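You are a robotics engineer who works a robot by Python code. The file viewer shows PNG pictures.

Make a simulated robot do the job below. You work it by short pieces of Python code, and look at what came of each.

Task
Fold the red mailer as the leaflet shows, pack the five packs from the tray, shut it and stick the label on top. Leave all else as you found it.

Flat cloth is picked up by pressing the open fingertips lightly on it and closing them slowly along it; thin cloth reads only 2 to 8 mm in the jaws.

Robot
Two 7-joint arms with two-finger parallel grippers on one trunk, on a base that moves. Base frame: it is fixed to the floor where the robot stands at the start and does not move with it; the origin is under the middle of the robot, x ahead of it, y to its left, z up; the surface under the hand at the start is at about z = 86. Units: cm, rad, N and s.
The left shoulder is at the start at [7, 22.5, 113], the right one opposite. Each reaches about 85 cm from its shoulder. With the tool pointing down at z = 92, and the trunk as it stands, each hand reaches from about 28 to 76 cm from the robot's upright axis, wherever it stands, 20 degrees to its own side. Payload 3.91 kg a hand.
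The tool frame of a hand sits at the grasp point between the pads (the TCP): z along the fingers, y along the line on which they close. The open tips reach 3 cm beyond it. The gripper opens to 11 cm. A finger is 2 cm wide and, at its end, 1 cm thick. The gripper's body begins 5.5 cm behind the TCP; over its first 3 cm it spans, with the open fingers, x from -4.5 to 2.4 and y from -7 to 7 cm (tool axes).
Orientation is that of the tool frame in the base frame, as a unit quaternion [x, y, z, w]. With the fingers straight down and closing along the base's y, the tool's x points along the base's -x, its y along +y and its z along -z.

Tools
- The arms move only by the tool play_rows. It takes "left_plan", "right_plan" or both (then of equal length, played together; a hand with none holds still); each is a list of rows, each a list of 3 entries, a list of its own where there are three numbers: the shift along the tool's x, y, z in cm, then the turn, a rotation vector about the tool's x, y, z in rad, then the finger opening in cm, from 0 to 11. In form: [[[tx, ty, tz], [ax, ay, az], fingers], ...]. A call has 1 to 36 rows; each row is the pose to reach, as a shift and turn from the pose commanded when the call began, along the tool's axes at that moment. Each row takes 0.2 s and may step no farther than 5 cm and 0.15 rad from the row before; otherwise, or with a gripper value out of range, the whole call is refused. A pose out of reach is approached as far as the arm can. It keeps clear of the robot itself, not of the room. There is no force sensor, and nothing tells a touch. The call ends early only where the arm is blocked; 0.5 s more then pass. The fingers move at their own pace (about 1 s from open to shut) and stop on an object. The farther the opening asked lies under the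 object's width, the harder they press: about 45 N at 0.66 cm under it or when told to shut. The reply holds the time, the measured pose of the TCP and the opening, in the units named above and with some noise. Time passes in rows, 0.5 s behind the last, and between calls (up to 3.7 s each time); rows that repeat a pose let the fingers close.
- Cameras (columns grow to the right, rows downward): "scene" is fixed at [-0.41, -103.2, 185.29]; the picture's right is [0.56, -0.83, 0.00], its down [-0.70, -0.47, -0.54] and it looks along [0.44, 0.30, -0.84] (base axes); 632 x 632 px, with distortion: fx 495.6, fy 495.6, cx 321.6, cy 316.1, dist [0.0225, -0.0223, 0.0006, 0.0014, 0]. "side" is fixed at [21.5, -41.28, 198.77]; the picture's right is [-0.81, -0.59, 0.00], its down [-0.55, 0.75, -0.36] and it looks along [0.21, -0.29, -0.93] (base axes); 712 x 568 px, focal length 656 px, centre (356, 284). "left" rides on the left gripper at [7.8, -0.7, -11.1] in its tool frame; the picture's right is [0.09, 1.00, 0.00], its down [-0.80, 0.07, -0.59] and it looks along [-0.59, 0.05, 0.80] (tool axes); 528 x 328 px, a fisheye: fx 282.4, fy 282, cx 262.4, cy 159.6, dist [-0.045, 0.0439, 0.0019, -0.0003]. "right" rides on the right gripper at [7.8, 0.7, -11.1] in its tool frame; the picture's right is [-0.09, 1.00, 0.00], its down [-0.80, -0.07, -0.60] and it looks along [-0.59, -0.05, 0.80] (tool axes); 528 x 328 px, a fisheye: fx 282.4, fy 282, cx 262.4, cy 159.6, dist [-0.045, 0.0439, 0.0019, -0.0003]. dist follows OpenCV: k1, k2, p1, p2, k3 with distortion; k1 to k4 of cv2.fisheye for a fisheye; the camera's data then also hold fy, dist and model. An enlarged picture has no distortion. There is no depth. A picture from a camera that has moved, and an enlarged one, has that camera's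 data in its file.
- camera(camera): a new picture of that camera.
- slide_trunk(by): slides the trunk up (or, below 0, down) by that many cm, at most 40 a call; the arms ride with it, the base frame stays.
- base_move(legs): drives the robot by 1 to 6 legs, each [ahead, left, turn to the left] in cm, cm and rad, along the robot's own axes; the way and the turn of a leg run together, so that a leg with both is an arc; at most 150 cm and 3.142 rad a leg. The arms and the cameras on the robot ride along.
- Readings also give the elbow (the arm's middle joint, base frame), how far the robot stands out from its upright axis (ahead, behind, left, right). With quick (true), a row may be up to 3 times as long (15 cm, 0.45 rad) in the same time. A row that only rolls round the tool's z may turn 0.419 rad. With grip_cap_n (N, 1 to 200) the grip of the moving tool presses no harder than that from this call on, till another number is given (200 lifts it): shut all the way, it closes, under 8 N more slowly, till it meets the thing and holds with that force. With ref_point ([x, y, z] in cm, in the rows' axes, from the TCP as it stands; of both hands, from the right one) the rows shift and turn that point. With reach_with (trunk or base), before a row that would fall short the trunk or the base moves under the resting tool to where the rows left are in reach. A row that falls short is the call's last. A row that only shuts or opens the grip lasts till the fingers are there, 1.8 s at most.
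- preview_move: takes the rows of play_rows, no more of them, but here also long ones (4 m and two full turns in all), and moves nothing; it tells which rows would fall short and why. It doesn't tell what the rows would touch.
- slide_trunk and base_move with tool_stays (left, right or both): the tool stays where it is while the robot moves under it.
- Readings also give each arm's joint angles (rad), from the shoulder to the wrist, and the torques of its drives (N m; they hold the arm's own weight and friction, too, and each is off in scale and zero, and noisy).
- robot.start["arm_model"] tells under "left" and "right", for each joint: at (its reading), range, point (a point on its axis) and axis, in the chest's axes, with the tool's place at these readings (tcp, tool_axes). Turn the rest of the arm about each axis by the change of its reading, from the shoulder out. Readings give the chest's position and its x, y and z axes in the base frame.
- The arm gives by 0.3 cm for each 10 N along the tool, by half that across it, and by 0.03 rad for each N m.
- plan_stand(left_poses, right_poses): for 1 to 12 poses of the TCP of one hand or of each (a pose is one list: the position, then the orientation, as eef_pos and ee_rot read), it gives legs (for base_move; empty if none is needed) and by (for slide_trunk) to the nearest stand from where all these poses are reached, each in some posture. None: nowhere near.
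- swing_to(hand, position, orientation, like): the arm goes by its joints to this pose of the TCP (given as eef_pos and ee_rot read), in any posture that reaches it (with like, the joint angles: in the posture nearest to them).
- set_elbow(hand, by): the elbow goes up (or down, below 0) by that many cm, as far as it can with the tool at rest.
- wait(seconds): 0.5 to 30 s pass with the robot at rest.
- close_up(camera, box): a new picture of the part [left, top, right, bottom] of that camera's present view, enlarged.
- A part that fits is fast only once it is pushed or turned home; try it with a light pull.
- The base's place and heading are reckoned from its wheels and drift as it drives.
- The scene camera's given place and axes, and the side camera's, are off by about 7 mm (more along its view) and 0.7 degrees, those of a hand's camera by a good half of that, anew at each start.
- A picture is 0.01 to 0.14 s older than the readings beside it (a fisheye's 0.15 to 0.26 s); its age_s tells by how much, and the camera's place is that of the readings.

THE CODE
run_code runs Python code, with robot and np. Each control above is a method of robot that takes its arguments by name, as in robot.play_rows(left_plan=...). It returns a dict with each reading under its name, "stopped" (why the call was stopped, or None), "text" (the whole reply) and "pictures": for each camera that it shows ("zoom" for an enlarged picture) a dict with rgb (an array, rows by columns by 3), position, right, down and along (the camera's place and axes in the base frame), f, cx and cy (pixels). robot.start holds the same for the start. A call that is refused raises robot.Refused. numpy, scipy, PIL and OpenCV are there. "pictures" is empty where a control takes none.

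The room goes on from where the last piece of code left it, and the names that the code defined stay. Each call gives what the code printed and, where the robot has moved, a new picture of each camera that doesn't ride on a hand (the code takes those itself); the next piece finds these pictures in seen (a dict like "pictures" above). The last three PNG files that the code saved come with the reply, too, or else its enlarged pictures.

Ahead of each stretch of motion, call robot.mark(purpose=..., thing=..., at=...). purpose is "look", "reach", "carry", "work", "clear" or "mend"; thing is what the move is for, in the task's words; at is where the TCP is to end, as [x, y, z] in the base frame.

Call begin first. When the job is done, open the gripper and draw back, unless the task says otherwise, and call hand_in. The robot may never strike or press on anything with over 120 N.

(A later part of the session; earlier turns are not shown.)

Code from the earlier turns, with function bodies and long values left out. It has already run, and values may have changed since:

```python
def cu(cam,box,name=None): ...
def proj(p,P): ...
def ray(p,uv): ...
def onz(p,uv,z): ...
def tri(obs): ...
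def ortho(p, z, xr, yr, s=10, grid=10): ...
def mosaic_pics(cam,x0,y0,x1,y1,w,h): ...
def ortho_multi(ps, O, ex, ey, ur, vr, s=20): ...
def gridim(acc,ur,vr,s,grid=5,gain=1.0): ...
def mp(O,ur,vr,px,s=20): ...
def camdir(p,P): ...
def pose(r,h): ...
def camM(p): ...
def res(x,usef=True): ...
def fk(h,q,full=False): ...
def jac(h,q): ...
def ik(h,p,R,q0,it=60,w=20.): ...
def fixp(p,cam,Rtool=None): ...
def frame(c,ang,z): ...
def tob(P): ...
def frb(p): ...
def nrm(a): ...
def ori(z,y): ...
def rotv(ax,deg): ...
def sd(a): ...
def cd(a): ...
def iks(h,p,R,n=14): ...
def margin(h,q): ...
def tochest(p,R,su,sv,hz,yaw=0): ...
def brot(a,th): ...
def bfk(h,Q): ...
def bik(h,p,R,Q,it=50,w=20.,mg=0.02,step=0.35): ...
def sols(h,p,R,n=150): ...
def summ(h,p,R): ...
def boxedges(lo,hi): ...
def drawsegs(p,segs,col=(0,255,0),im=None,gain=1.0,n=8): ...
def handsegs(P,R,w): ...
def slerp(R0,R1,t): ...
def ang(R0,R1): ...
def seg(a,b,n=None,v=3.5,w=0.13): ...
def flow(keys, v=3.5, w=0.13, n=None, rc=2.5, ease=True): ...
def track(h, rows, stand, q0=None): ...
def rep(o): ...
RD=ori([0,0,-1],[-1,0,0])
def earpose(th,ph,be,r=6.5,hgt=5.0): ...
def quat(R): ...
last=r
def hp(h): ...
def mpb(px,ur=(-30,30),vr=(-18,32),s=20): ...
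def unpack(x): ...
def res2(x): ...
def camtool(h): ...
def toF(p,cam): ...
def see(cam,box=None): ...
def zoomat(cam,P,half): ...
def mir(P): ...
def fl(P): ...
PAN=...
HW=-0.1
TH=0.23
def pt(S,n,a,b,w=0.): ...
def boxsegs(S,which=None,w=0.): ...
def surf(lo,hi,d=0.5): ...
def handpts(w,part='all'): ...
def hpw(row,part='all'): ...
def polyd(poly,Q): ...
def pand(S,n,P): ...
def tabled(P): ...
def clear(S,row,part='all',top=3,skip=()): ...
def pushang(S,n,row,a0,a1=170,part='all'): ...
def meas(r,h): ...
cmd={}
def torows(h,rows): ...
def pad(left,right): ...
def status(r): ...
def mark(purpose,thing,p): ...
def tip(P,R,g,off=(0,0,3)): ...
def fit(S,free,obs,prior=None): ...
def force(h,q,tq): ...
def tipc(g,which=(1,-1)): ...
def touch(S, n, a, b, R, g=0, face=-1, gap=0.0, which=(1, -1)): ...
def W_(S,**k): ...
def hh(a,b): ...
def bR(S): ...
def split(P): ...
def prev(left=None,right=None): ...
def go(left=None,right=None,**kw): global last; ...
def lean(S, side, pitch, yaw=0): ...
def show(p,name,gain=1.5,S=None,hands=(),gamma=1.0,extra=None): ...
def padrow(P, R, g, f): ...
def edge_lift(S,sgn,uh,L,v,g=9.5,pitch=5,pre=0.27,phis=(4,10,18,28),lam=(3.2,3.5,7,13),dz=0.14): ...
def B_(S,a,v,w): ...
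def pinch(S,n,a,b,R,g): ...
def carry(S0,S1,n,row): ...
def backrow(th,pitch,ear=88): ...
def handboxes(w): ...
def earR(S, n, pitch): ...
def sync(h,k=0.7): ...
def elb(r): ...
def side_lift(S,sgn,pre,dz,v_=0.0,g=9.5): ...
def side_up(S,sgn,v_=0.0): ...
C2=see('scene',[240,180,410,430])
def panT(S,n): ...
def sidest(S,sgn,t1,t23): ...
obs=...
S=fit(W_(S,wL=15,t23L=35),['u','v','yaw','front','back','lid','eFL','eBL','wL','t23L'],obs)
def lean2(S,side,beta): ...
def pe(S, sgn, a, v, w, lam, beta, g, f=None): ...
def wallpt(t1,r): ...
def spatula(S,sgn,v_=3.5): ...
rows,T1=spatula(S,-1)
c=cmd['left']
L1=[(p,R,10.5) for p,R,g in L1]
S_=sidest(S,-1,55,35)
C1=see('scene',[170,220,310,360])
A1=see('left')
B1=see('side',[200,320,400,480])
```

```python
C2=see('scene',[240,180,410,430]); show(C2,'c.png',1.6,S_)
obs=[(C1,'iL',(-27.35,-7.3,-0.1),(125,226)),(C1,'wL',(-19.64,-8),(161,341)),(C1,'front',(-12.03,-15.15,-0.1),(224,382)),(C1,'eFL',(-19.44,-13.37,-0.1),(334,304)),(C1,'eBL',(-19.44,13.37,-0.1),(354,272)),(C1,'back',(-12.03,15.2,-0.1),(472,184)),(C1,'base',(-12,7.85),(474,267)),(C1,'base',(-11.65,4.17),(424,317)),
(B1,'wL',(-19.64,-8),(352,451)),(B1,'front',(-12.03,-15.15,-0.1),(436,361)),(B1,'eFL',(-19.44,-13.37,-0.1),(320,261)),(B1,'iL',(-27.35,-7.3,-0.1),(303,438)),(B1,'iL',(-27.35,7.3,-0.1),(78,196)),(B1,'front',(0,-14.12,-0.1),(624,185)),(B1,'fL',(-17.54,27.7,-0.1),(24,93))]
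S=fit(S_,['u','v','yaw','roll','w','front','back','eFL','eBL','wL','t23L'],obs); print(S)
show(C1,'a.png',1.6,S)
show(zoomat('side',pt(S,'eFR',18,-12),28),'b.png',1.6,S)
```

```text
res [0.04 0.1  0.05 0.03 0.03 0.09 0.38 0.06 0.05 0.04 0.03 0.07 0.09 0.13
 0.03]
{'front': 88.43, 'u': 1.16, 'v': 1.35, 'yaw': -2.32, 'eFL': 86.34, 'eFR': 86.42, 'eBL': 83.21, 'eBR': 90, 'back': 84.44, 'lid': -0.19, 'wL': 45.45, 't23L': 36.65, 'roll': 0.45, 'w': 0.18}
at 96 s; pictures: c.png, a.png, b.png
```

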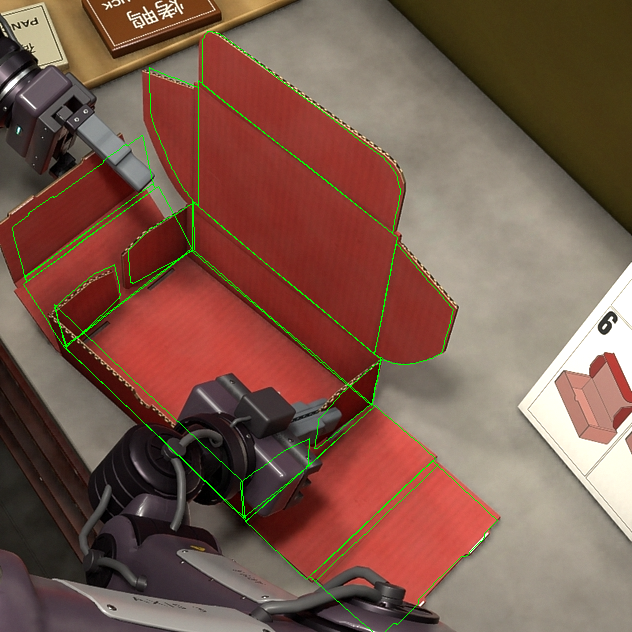

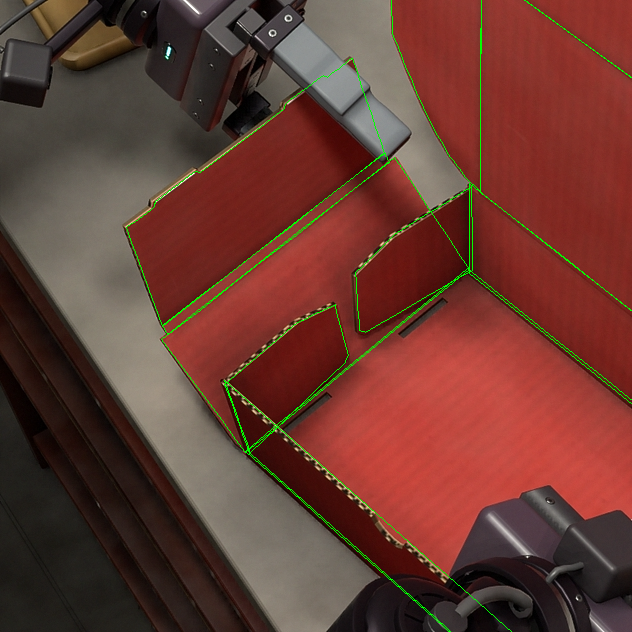

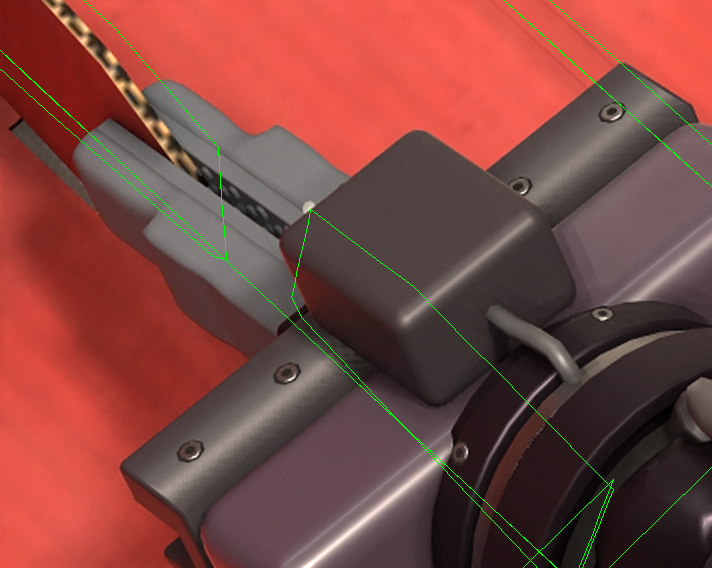

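```python
cmd['left']=(cmd['left'][0]+[-0.1,0,-0.15],cmd['left'][1],cmd['left'][2])
m=meas(last,'left'); Rb,tb=panT(S,'base'); print('pad edge in box',np.round((m[0]+m[1]@[0,5.25,3]-tb)@Rb,2))
Sa=W_(S,roll=0,w=0); Sb=W_(Sa,u=0.95,v=1.6,yaw=-4.0)
def mix(Sa,Sb,t): return W_(Sa,**{k:Sa[k]*(1-t)+Sb[k]*t for k in ('u','v','yaw')})
rows=[]
for t,t1,r_,l_,g in [(0.2,58,6.5,65,10.5),(0.45,68,6.3,67,10.5),(0.7,77,6.2,69,10.5),(0.9,85,6.1,70,10.5),(1,90.5,6.1,70,10.5),(1,90.5,6.1,70,8.8),(1,90.5,6.1,70,7),(1,90.5,6.1,68,7)]:
    a,w=wallpt(t1,r_); rows.append(pe(mix(Sa,Sb,t),-1,a-0.2,4.6,w,l_,8,g))
S_=sidest(Sb,-1,90,37)
print([clear(S_,r_,'body',1) for r_ in rows],[clear(S_,r_,'f-',1) for r_ in rows[4:]])
mark('work','red mailer, left side wall',rows[4][0])
r=go(rows[:5])
C1=see('scene',[190,210,330,350]); show(C1,'a.png',1.6,S_); A1=see('left'); show(A1,'c.png',1.1,S_); B1=see('side',[200,320,400,480]); show(B1,'b.png',1.4,S_)
```

```text
pad edge in box [-16.81   4.43   4.42]
[[('fL', 3.99)], [('fL', 3.28)], [('fL', 2.68)], [('fL', 2.08)], [('fL', 1.7)], [('fL', 1.78)], [('fL', 1.91)], [('fL', 1.74)]] [[('iL', 2.16)], [('iL', 1.27)], [('iL', 0.75)], [('iL', 0.51)]]
t 97.2 stopped None
  left at [-12.35   6.8   11.74] err [-0.45  0.11 -0.21] rot [-0.2  0.4 -0.1] g 10.55 q [0.72, 0.43, -0.86, 0.72, -1.16, 0.58, 1.44] tq [16.6, -0.1, 5.0, 6.5, -0.3, 1.5, 0.0]
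  right at [12.3   1.02  6.13] err [0.2  0.37 0.4 ] rot [-0.3 -0.1 -0.5] g 0.18 q [0.8, 0.62, -2.05, 1.57, 0.84, -1.04, 1.34] tq [4.9, -0.5, 1.4, 3.3, -0.4, 0.5, -0.0]
at 97 s; pictures: scene, side, a.png, c.png, b.png
```

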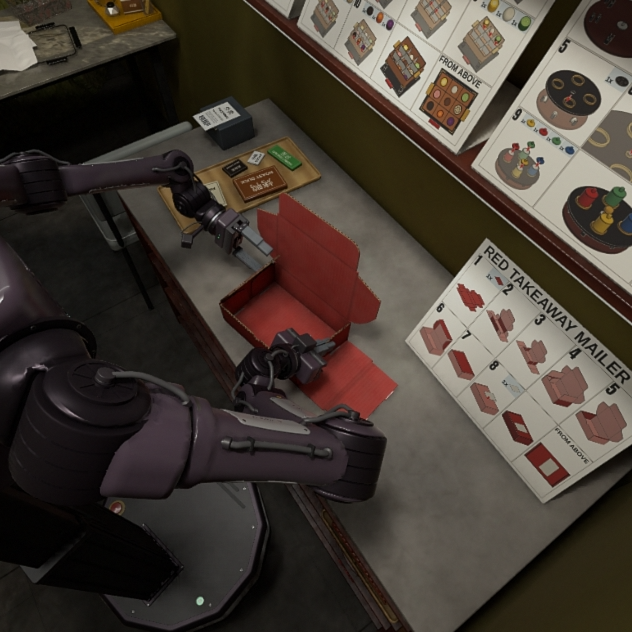

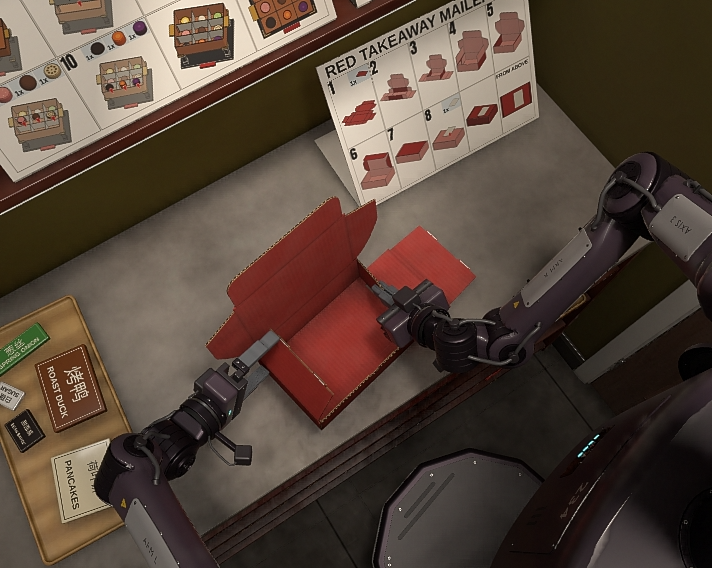

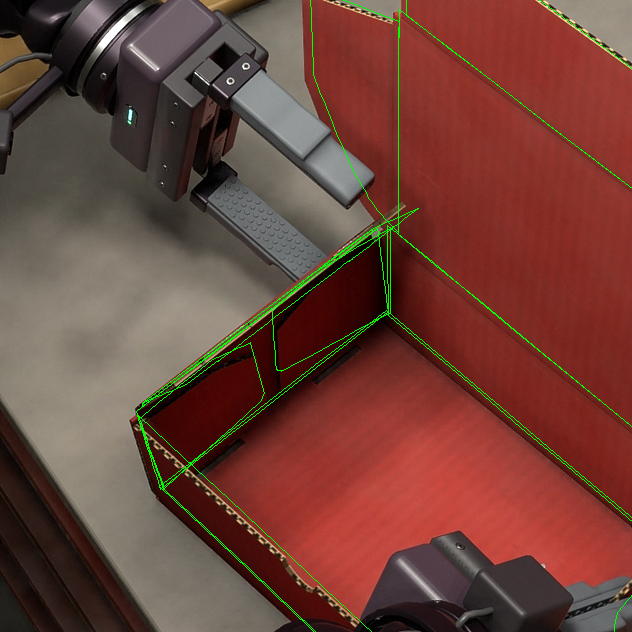

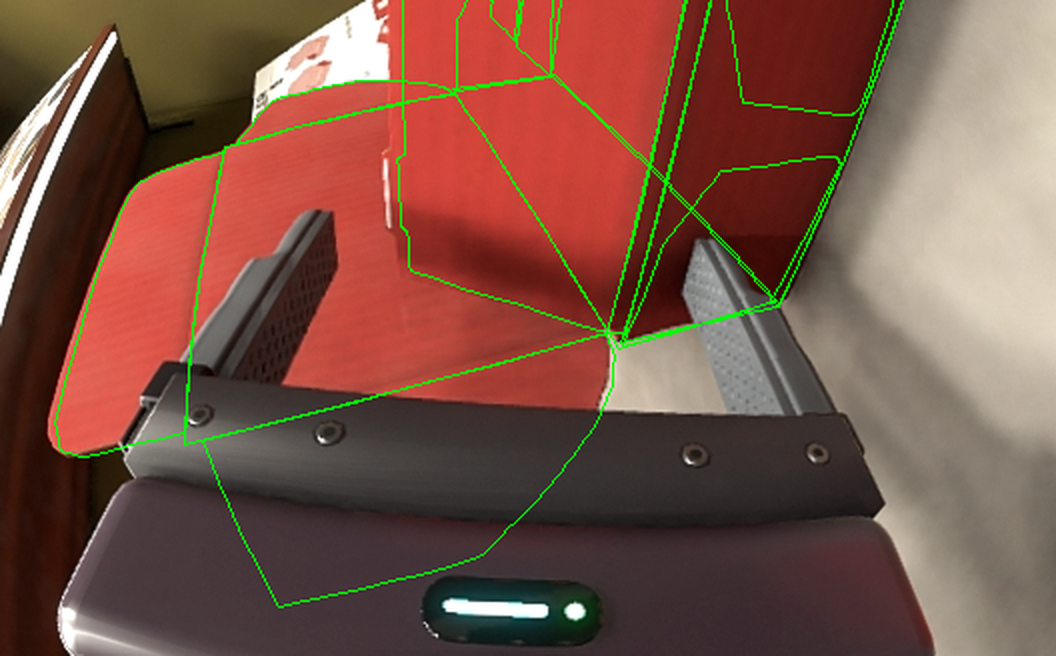

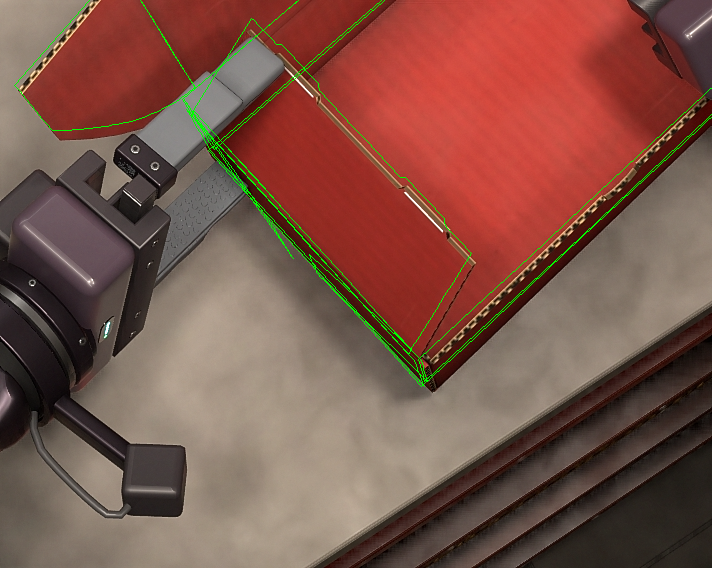

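```python
obs=[(C1,'front',(-12.03,-15.15,-0.1),(133,424)),(C1,'base',(-12,7.85),(386,315)),(C1,'base',(-11.87,-2.52),(240,439)),(C1,'iL',(-27.35,7.3,-0.1),(403,204)),(C1,'lid',(-11.23,30.62,-0.1),(397,12)),(C1,'base',(-12.4,-8.05,-0.2),(158,494)),
(B1,'front',(-12.03,-15.15,-0.1),(430,360)),(B1,'iL',(-27.35,-7.3,-0.1),(474,264)),(B1,'front',(0,-14.12,-0.1),(624,183)),(B1,'fL',(-17.54,27.7,-0.1),(22,91)),(B1,'base',(-12.4,-8.05,-0.2),(434,391)),
(A1,'iL',(-27.35,7.3,-0.2),(397/2,258/2)),(A1,'wL',(-19.64,8,-0.2),(622/2,338/2)),(A1,'wL',(-12.3,8,-0.2),(781/2,300/2))]
S=fit(S_,['u','v','yaw','roll','w','front','back','wL','t23L'],obs); print(S)
m=meas(last,'left'); Rb,tb=panT(S,'base'); print('pad edge in box',np.round((m[0]+m[1]@[0,5.25,3]-tb)@Rb,2))
def fork(S,sgn,v0,v1,push=0.25):
    spec=[(70,6.1,8.8,8),(70,6.1,7,8),(66,6.1,7,8),(59,6.1,6.9,9),(52,5.9,6.7,9),(45,5.7,6.5,10),(38,5.5,6.3,10),(31,5.2,6.0,11),(24,4.9,5.7,12),(18,4.5,5.3,12),(12,4.1,4.8,12),(7,3.7,4.1,12),(3,3.3,3.3,12),(0,3.0,2.4,12),(-1,2.8,1.6,12)]
    rows=[]
    for i,(l_,w1,g,be) in enumerate(spec):
        t=max(0,i-2)/(len(spec)-3); rows.append(pe(S,sgn,12.43-push*(1 if i<11 else 0.6),v0*(1-t)+v1*t,w1,l_,be,g))
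    return rows
def psi(S,sgn,row):
    n='R' if sgn>0 else 'L'; P=hpw(row,'f+' if sgn>0 else 'f-')
    for a in np.arange(185,20,-1.):
        if pand(sidest(S,sgn,90,a),'i'+n,P)<0.08: 
            Rp,t=panT(sidest(S,sgn,90,a),'i'+n); L=(P-t)@Rp; i=np.argmin(np.abs(L[:,2]+TH)); return a,round(abs(L[i,0])-20.25,1)
Sa=W_(S,roll=0,w=0)
rows=fork(Sa,-1,5.0,4.0)
for row in rows:
    ps=psi(Sa,-1,row); S1=sidest(Sa,-1,90,ps[0] if ps else 37); print(np.round(row[0],1),ps,clear(S1,row,'body',2),clear(S1,row,'f-',1,skip=('iL','sL','eBL','wL')))
prev(rows)
```

```text
res [0.08 0.28 0.16 0.17 0.09 0.26 0.08 0.12 0.11 0.11 0.06 0.41 0.01 0.15]
{'front': 89.38, 'u': 1.22, 'v': 1.19, 'yaw': -3.42, 'eFL': 86.34, 'eFR': 86.42, 'eBL': 83.21, 'eBR': 90, 'back': 84.28, 'lid': -0.19, 'wL': 88.0, 't23L': 37.64, 'roll': -0.16, 'w': 0.28}
pad edge in box [-12.9    5.18   5.54]
[-11.9   6.6  11.3] (np.float64(27.0), np.float64(7.2)) [('fL', 1.51), ('lid', 6.66)] [('lid', 3.32)]
[-12.3   6.6  10.4] (np.float64(29.0), np.float64(5.4)) [('fL', 1.68), ('lid', 6.92)] [('lid', 3.15)]
[-12.    6.6  10.5] (np.float64(34.0), np.float64(5.5)) [('fL', 1.3), ('lid', 6.24)] [('lid', 3.13)]
[-11.4   6.4  10.6] (np.float64(43.0), np.float64(5.5)) [('fL', 1.32), ('lid', 5.29)] [('lid', 3.17)]
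[-10.9   6.3  10.4] (np.float64(53.0), np.float64(5.3)) [('fL', 1.31), ('lid', 4.45)] [('lid', 3.16)]
[-10.5   6.1  10.1] (np.float64(64.0), np.float64(5.1)) [('fL', 1.53), ('lid', 4.14)] [('lid', 3.16)]
[-10.    6.    9.8] (np.float64(74.0), np.float64(5.1)) [('fL', 1.61), ('lid', 3.25)] [('lid', 3.15)]
[-9.6  5.9  9.3] (np.float64(87.0), np.float64(5.0)) [('fL', 1.87), ('lid', 2.59)] [('lid', 3.13)]
[-9.3  5.7  8.7] (np.float64(99.0), np.float64(5.0)) [('fL', 2.12), ('lid', 2.31)] [('back', 3.11)]
[-9.1  5.6  8.1] (np.float64(111.0), np.float64(5.0)) [('fL', 2.18), ('lid', 2.28)] [('back', 3.08)]
[-9.   5.5  7.5] (np.float64(123.0), np.float64(5.1)) [('fL', 2.23), ('lid', 2.28)] [('back', 3.06)]
[-9.1  5.4  6.9] (np.float64(136.0), np.float64(5.0)) [('fL', 2.28), ('lid', 2.3)] [('back', 3.06)]
[-9.3  5.4  6.3] (np.float64(148.0), np.float64(5.0)) [('fL', 2.32), ('lid', 2.33)] [('back', 3.07)]
[-9.6  5.3  5.9] (np.float64(160.0), np.float64(4.9)) [('fL', 2.37), ('lid', 2.37)] [('base', 2.79)]
[-10.    5.2   5.7] (np.float64(170.0), np.float64(4.8)) [('lid', 2.43), ('fL', 2.43)] [('base', 2.55)]
15 rows: every row is in reach
at 97 s; pictures: scene, side
```

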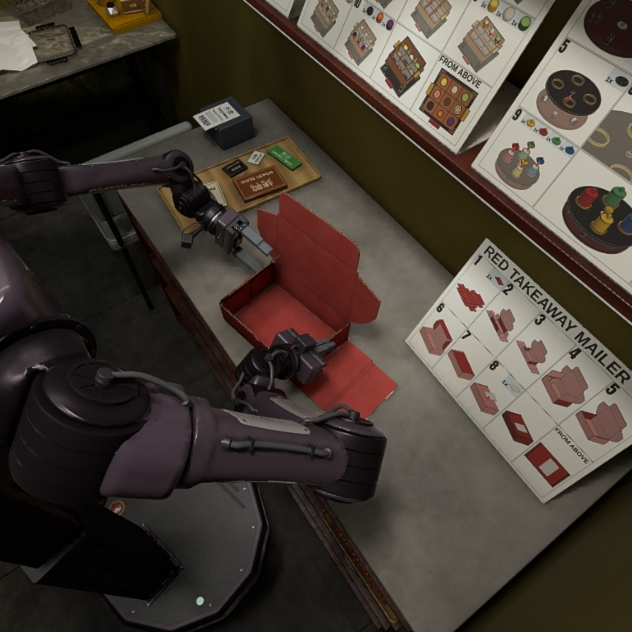

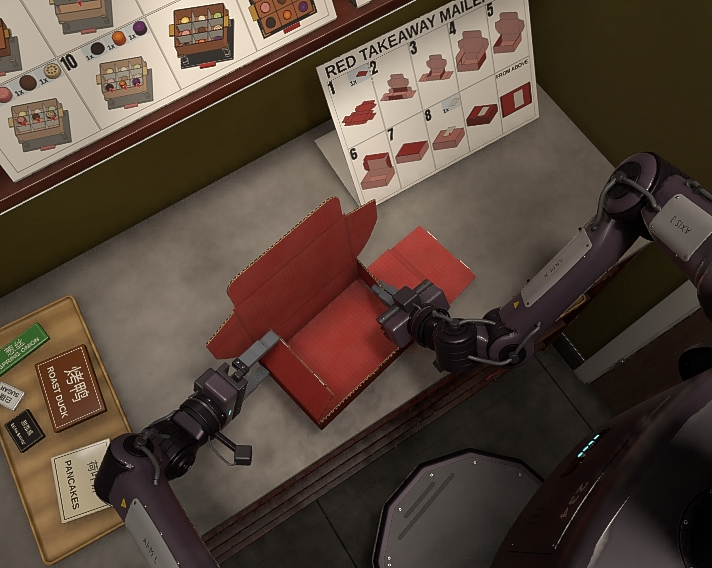

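```python
mark('work','red mailer, left inner wall',rows[-2][0])
r=go([rows[0],rows[1],rows[1]]+rows[2:-1],grip_cap_n=25)
S_=sidest(S,-1,89,160)
C1=see('scene',[200,230,320,350]); show(C1,'a.png',1.7,S_); A1=see('left'); show(A1,'c.png',1.1); B1=see('side',[220,320,400,464]); show(B1,'b.png',1.4,S_)
```

```text
t 100.7 stopped None
  left at [-9.76  5.37  5.8 ] err [-0.12  0.07 -0.13] rot [ 0.1 -0.   0. ] g 3.26 q [0.76, 0.31, -1.12, 1.17, -1.06, -0.83, 1.9] tq [14.2, -1.5, 4.6, 5.4, 0.4, 0.2, -0.1]
  right at [12.29  0.98  6.12] err [0.18 0.33 0.39] rot [ 0.1 -0.1 -0.2] g 0.18 q [0.8, 0.62, -2.05, 1.57, 0.85, -1.03, 1.34] tq [5.2, 0.7, 1.7, 2.5, -0.6, 0.1, 0.1]
at 102 s; pictures: scene, side, a.png, c.png, b.png
```

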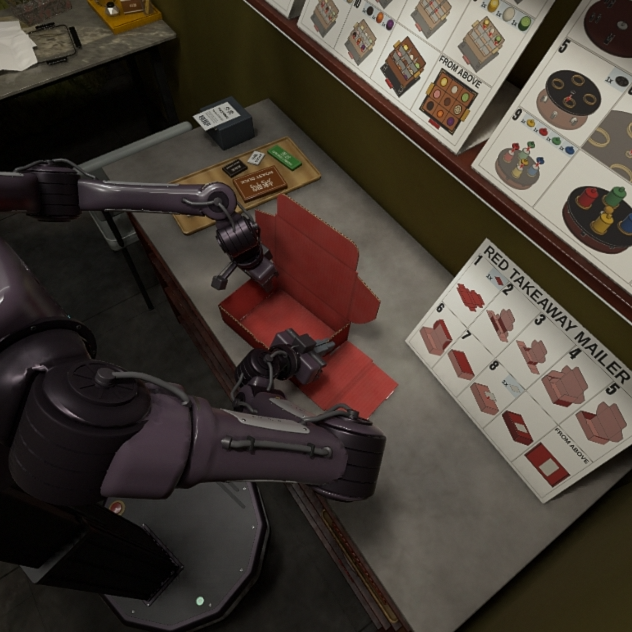

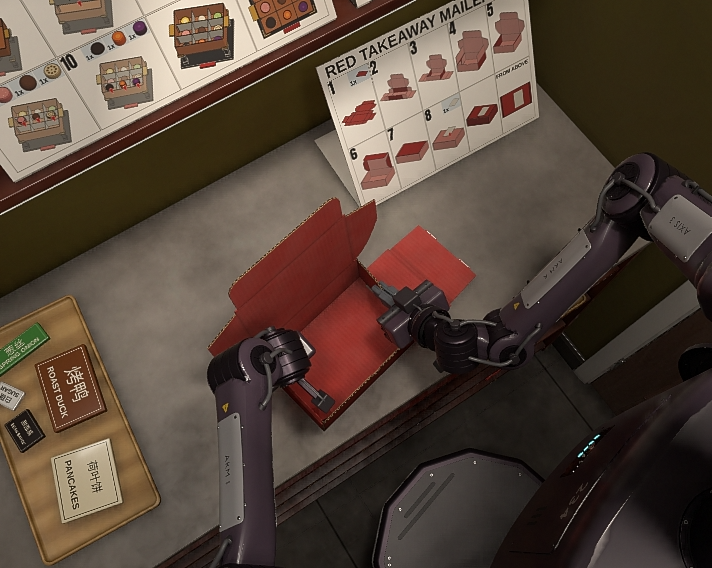

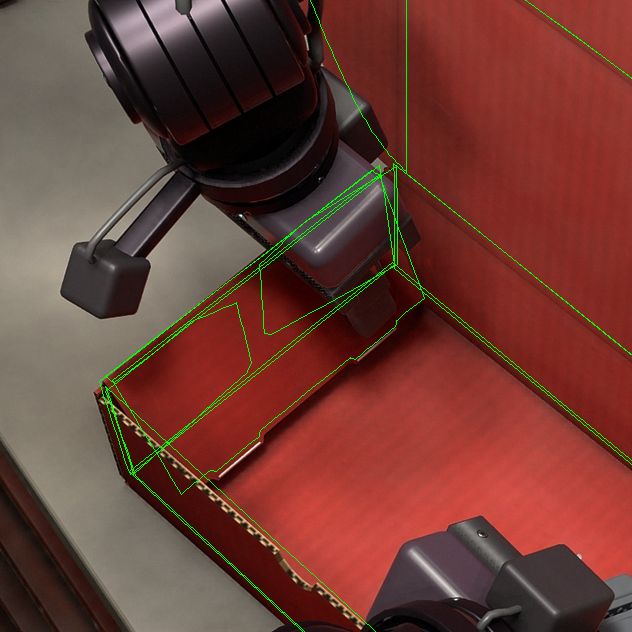

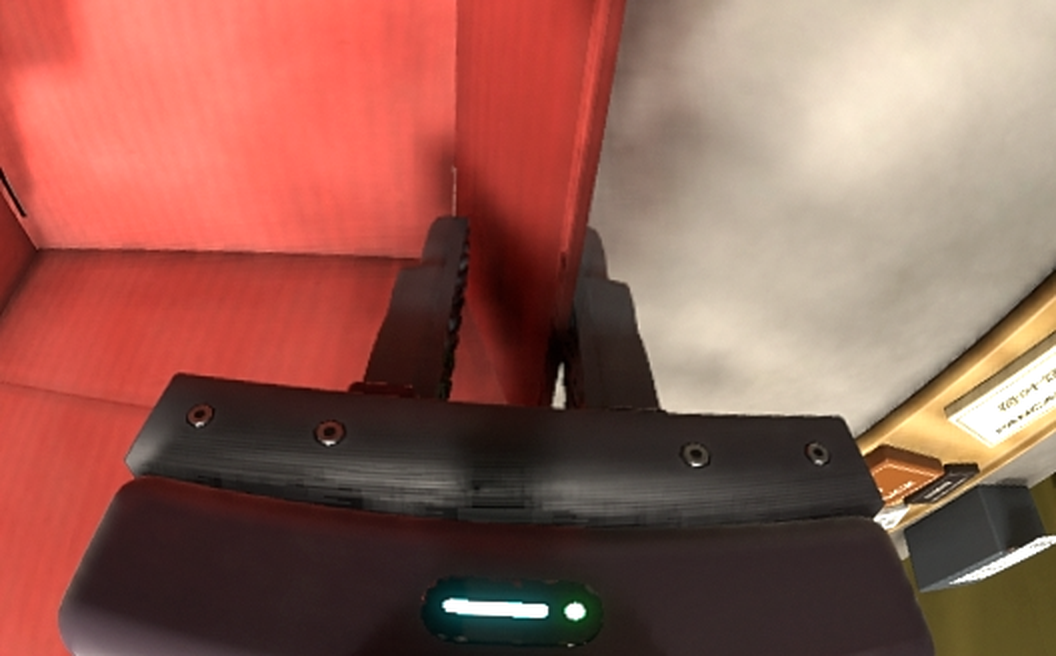

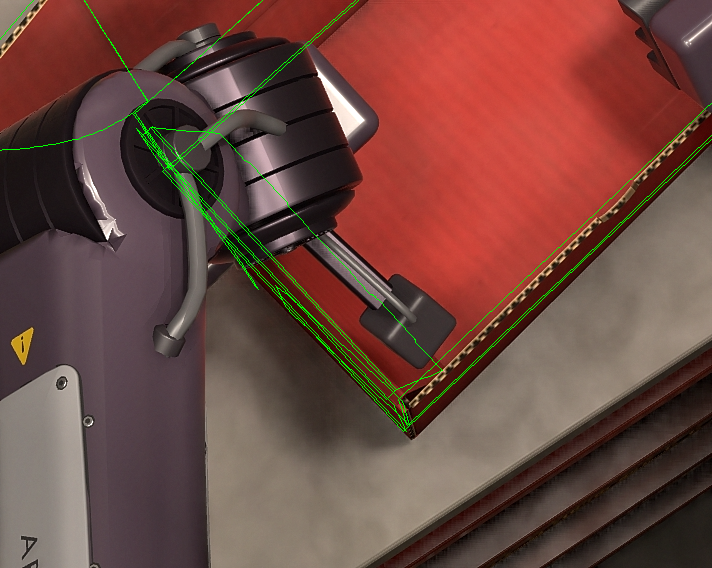

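```python
obs=[(C1,'front',(-12.03,-15.15,-0.1),(101,399)),(C1,'base',(-12.4,-8.05,-0.2),(127,480)),(C1,'back',(-12.03,15.2,-0.1),(388,168)),(B1,'front',(-12.03,-15.15,-0.1),(411,405)),(B1,'base',(-12.4,-8.05,-0.2),(413,439)),(B1,'front',(0,-14.12,-0.1),(624,200)),(C1,'front',(0,-14.12,-0.1),(291,580))]
S=fit(W_(S_,roll=0,w=0.1),['u','v','yaw','front'],obs); print(S)
def wallgrip(S,sgn,v,w,lam,beta,g,a=11.99):
    R=lean2(S,-sgn*lam,beta); return (B_(W_(S,w=0,roll=0),sgn*a,v,w)-R@[0,0,3.],R,g)
rows=[wallgrip(S,-1,4,2.9,-0.5,12,1.6,11.7),wallgrip(S,-1,4,2.8,-1,12,0.9,11.85),wallgrip(S,-1,4,2.75,-1.5,12,0,11.9)]
rows+=[rows[-1]]*2+[wallgrip(S,-1,4,w,-1.5,12,0,11.9) for w in (2.5,2.2,2.2)]
print(np.round(cmd['left'][0],2),np.round([r_[0] for r_ in rows],2))
mark('work','red mailer, left inner wall',rows[-1][0])
r=go(rows,grip_cap_n=30)
S_=sidest(S,-1,90,180)
C1=see('scene',[210,255,290,335]); show(C1,'a.png',1.9); A1=see('left'); show(A1,'c.png',1.1); B1=zoomat('right',pt(S,'base',-11,0,3),70); show(B1,'b.png',1.4)
```

```text
res [0.04 0.15 0.11 0.03 0.04 0.33 0.35]
{'front': 88.44, 'u': 1.29, 'v': 1.06, 'yaw': -2.57, 'eFL': 86.34, 'eFR': 86.42, 'eBL': 83.21, 'eBR': 90, 'back': 84.28, 'lid': -0.19, 'wL': 89, 't23L': 160, 'roll': 0, 'w': 0.1}
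[-9.63  5.3   5.93] [[-10.22   4.96   5.83]
 [-10.35   4.96   5.73]
 [-10.37   4.96   5.68]
 [-10.37   4.96   5.68]
 [-10.37   4.96   5.68]
 [-10.37   4.96   5.43]
 [-10.37   4.96   5.13]
 [-10.37   4.96   5.13]]
t 103.5 stopped None
  left at [-10.71   5.04   5.58] err [-0.34  0.08  0.45] rot [ 0.2 -0.7  0.2] g 0.91 q [0.75, 0.32, -1.12, 1.18, -1.05, -0.84, 1.9] tq [10.6, -3.2, 2.7, 5.0, 0.5, 0.9, -0.2]
  right at [12.28  0.78  5.96] err [0.18 0.13 0.23] rot [ 0.2 -0.2 -0.5] g 0.18 q [0.8, 0.62, -2.05, 1.57, 0.85, -1.03, 1.34] tq [5.8, -0.2, 2.1, 2.8, -0.2, 0.4, 0.0]
at 104 s; pictures: scene, side, a.png, c.png, b.png
```

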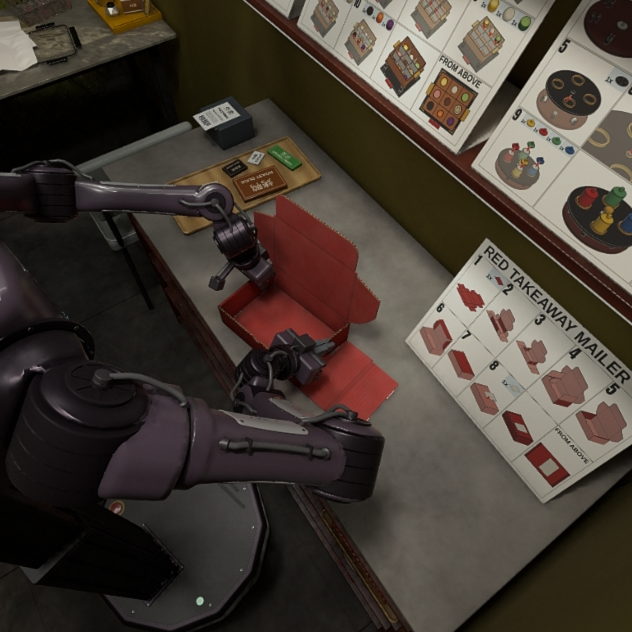

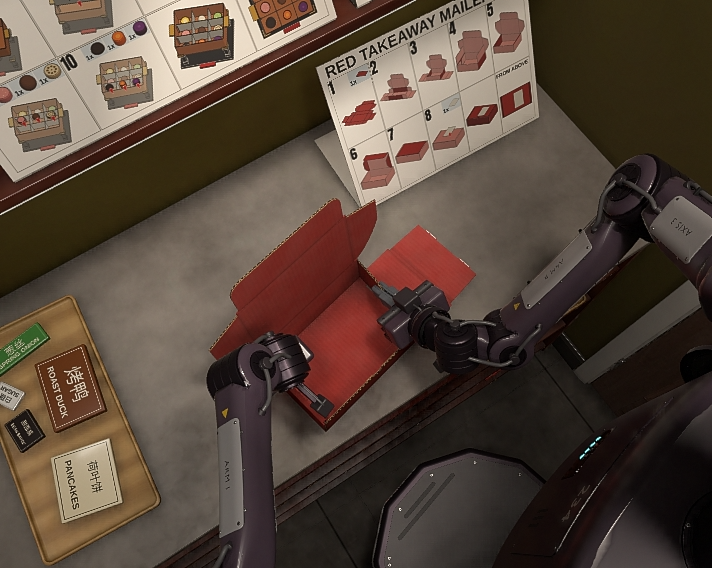

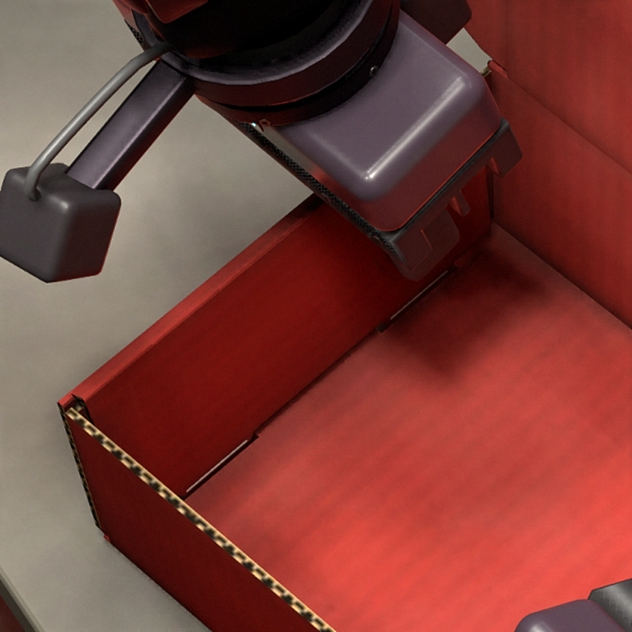

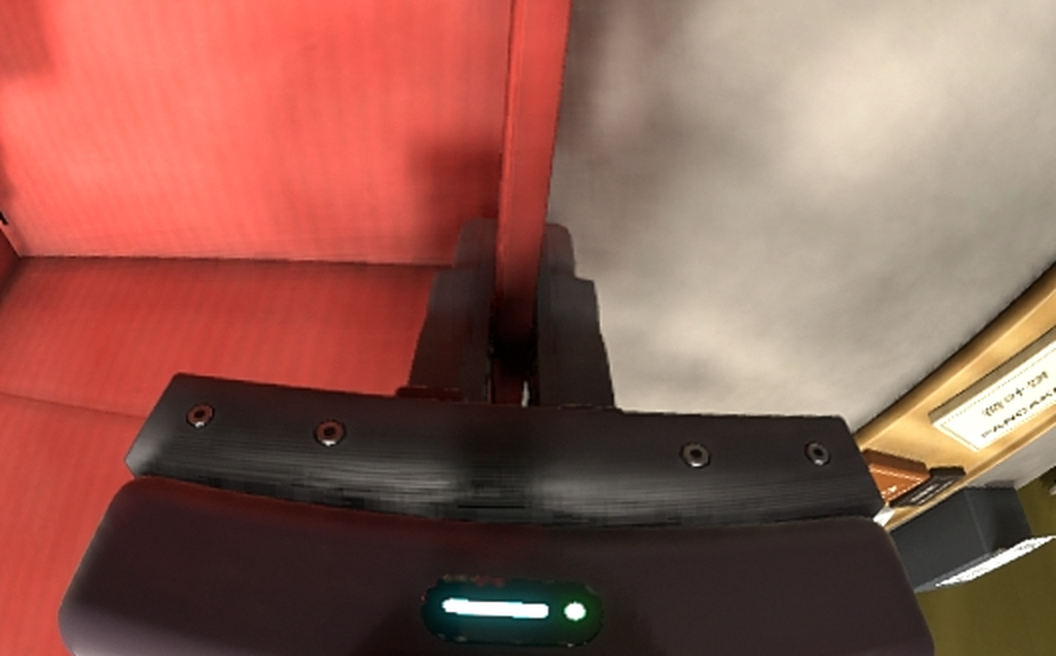

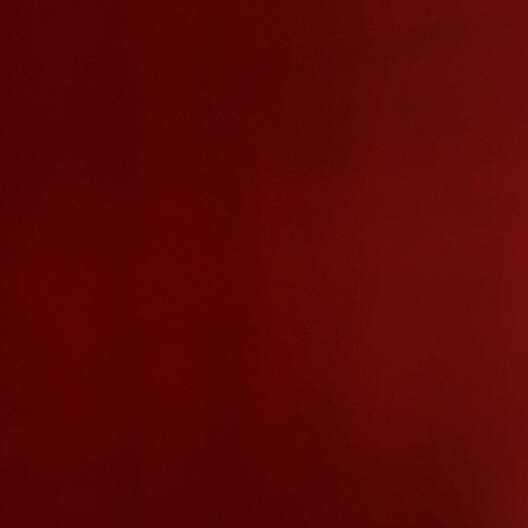

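```python
print(last['text'])
a=zoomat('scene',pt(S,'base',-11.65,-3.5),12); show(a,'a.png',2.5,gamma=0.8)
b=zoomat('scene',pt(S,'base',-11.65,4.17),12); show(b,'b.png',2.5,gamma=0.8)
c=zoomat('scene',pt(S,'base',-12,-8,5),16); show(c,'c.png',2.2,gamma=0.8)
```

```text
t: 103.5
left_eef_pos: [48.02, -53.37, 91.86]
left_ee_rot: [0.083, 0.991, -0.002, 0.107]
left_gripper_width: 0.91
left_joint angles: [0.75, 0.325, -1.119, 1.18, -1.049, -0.845, 1.904]
left_joint torques: [10.6, -3.22, 2.74, 4.99, 0.49, 0.94, -0.17]
left_elbow: [26.08, -27.83, 122.58]
right_eef_pos: [40.94, -75.66, 92.24]
right_ee_rot: [0.109, 0.873, -0.064, 0.47]
right_gripper_width: 0.18
right_joint angles: [0.799, 0.616, -2.051, 1.566, 0.846, -1.035, 1.339]
right_joint torques: [5.85, -0.19, 2.11, 2.78, -0.21, 0.37, 0.01]
right_elbow: [15.24, -95.7, 124.55]
left joints allow a turn about the tool's z of: [5.934, -3.142]
trunk travel left (down, up): [-92.5, 1.5]
robot x, y, heading: [-4.54, -54.33, -0.121]
stands out: [55.3, 26.5, 38.5, 46.3]
chest position: [-4.47, -54.23, 143.03]
chest axes: [[0.9926, -0.1213, -0.0014], [0.1213, 0.9926, -0.0007], [0.0014, 0.0006, 1.0]]
at 104 s; pictures: a.png, b.png, c.png
```

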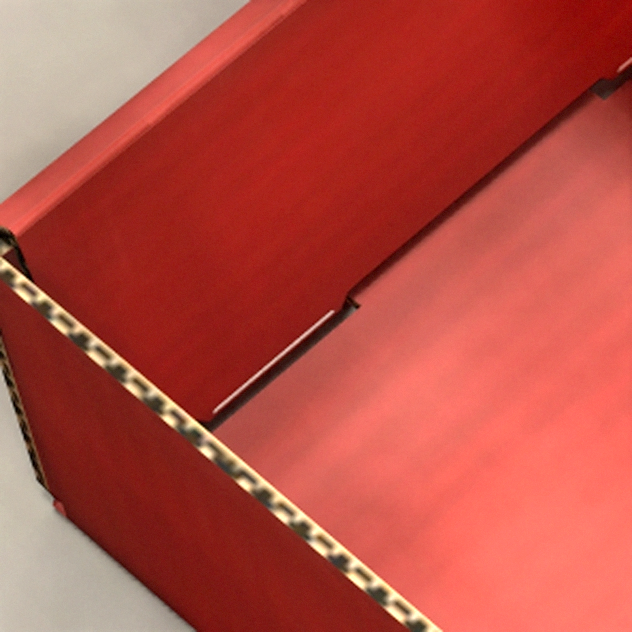

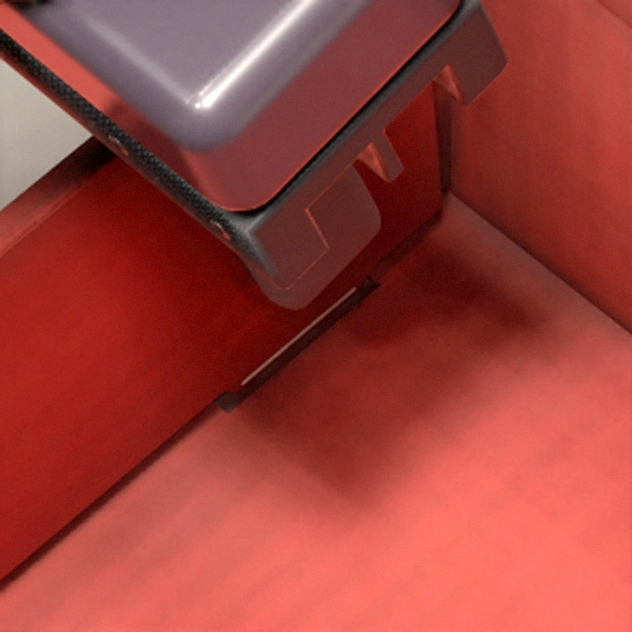

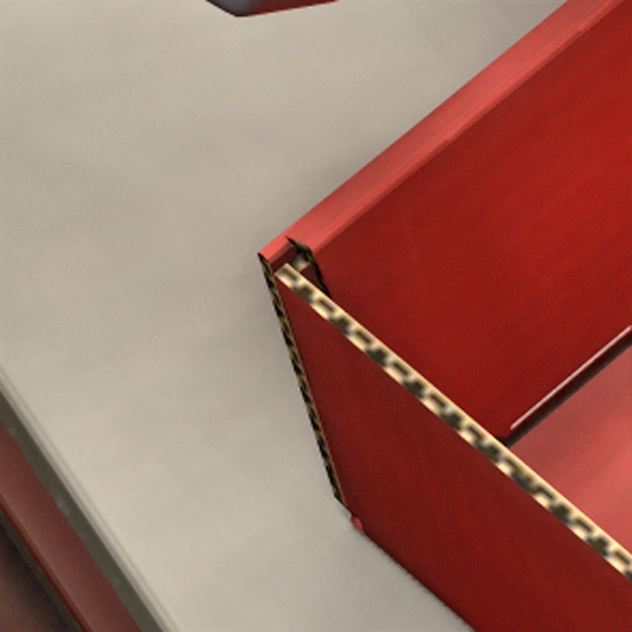

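```python
c=cmd['left']; m=meas(last,'left')
row=(m[0]+[0,0,0.15],c[1],2.2)
mark('clear','red mailer, left inner wall',row[0])
r=go([row,row])
a2=zoomat('scene',pt(S,'base',-11.65,-3.5),12); show(a2,'a.png',2.5,gamma=0.8)
c2=zoomat('scene',pt(S,'base',-12,-8,5),16); show(c2,'b.png',2.2,gamma=0.8)
show(see('left'),'c.png',1.1)
```

```text
t 105.0 stopped None
  left at [-10.71   5.04   5.59] err [ 0.    0.   -0.14] rot [-0.1 -0.3 -0.2] g 2.26 q [0.75, 0.32, -1.12, 1.18, -1.06, -0.85, 1.91] tq [16.6, -0.2, 6.0, 4.5, 0.1, -0.4, -0.0]
  right at [12.24  0.82  6.13] err [0.13 0.16 0.4 ] rot [ 0.3 -0.2 -0.3] g 0.18 q [0.8, 0.62, -2.06, 1.57, 0.85, -1.03, 1.33] tq [5.8, 0.5, 1.6, 2.4, -0.1, 0.1, 0.0]
at 105 s; pictures: scene, side, a.png, b.png, c.png
```

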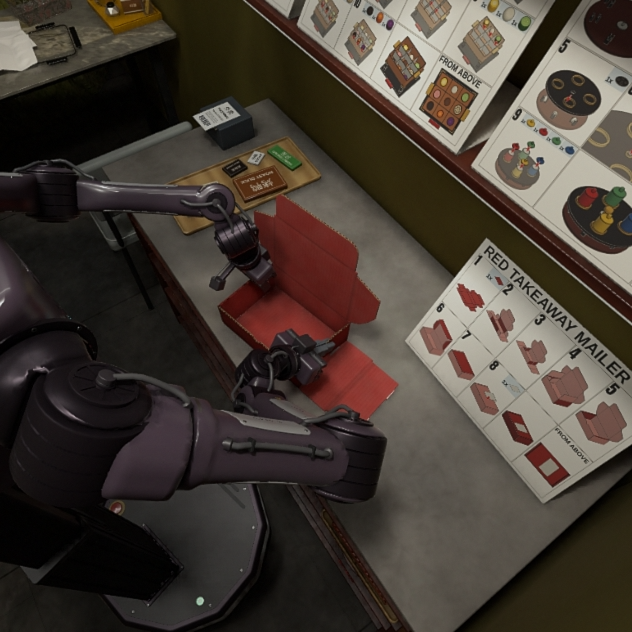

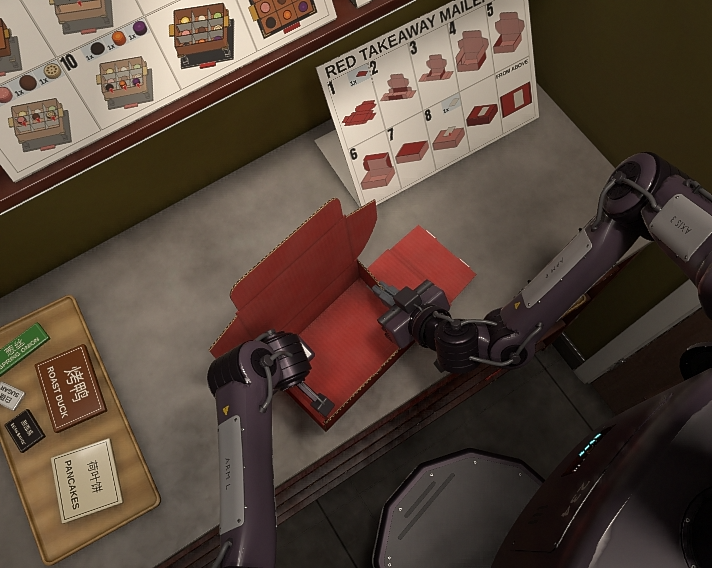

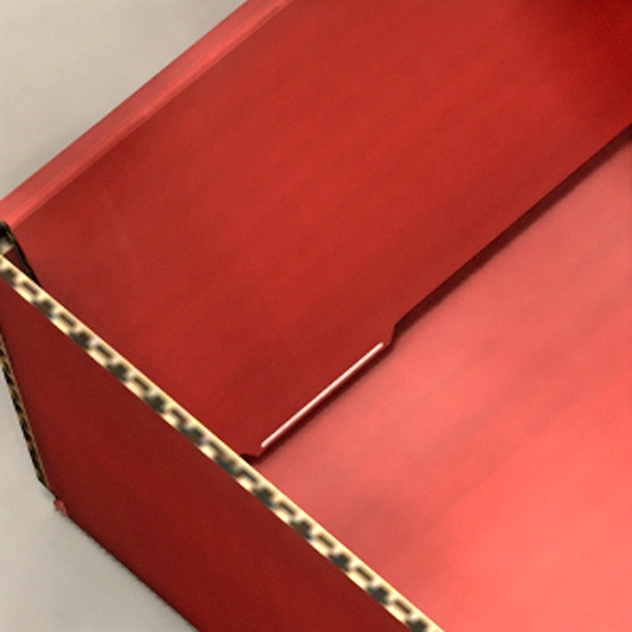

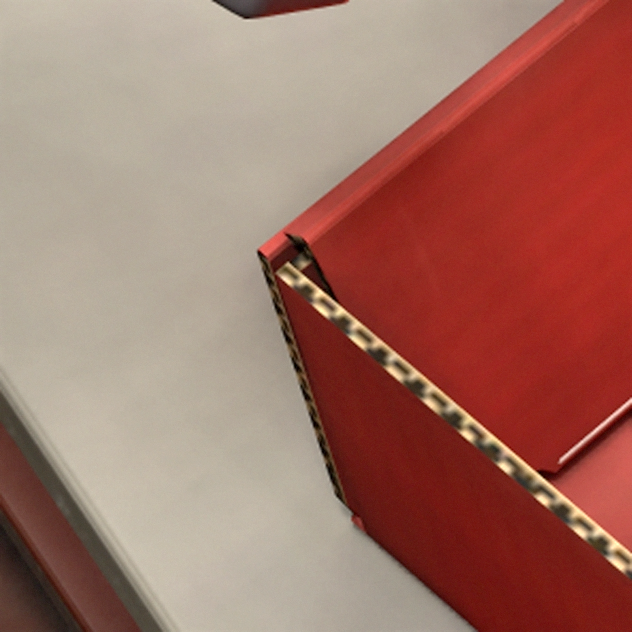

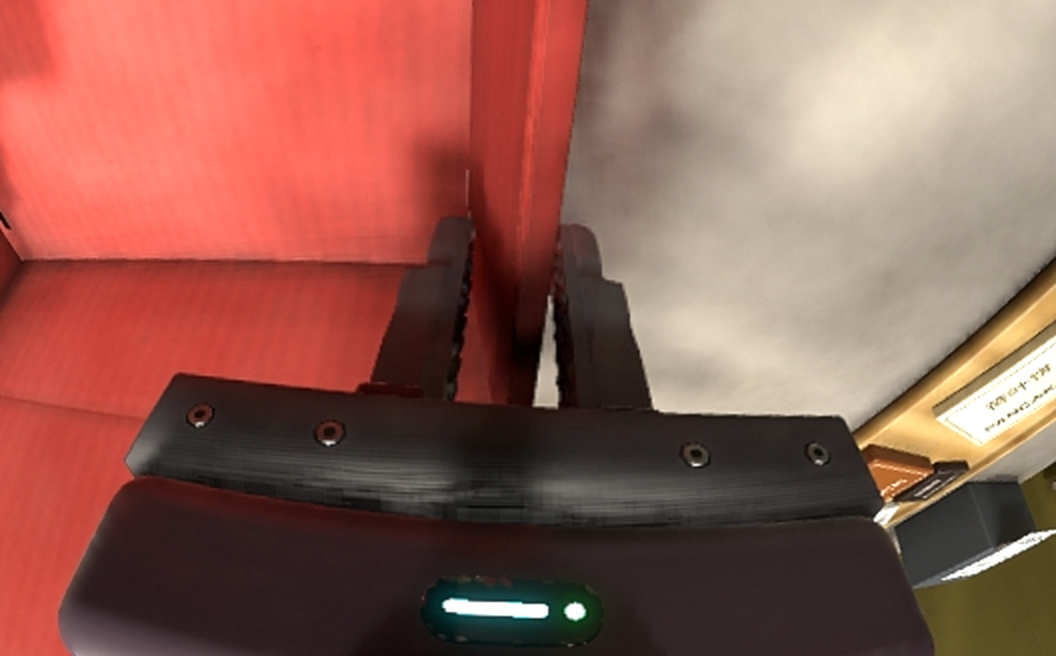

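```python
c=cmd['left']; Rg=lean2(S,-2.5,12); tp=c[0]+3*c[1][:,2]+[0.05,0,0]; print(tp)
def wg(dz,g,du=0): return (tp+[du,0,dz]-3*Rg[:,2],Rg,g)
rows=[wg(0.1,1.2),wg(0.1,0),wg(0.1,0),wg(0.1,0)]+[wg(-d,0,-0.1) for d in (0.3,0.7,1.1,1.4,1.7,1.7)]
mark('mend','red mailer, left inner wall',rows[-1][0])
r=go(rows,grip_cap_n=14)
a2=zoomat('scene',pt(S,'base',-11.65,-3.5),12); show(a2,'a.png',2.5,gamma=0.8)
c2=zoomat('scene',pt(S,'base',-12,-8,5),16); show(c2,'b.png',2.2,gamma=0.8)
show(see('left'),'c.png',1.1)
```

```text
[-10.71303491   5.66832065   2.80101767]
t 108.2 stopped None
  left at [-10.88   5.24   4.89] err [-0.17  0.2   0.86] rot [ 0.5 -1.4  0.2] g 0.93 q [0.77, 0.32, -1.16, 1.15, -1.01, -0.82, 1.89] tq [8.0, -2.0, 0.6, 1.6, -0.3, 0.4, -0.2]
  right at [12.17  0.89  5.97] err [0.07 0.24 0.24] rot [ 0.4 -0.2 -0.3] g 0.18 q [0.8, 0.61, -2.05, 1.56, 0.85, -1.03, 1.34] tq [5.8, 0.1, 1.9, 2.8, -0.1, 0.2, 0.1]
at 108 s; pictures: scene, side, a.png, b.png, c.png
```

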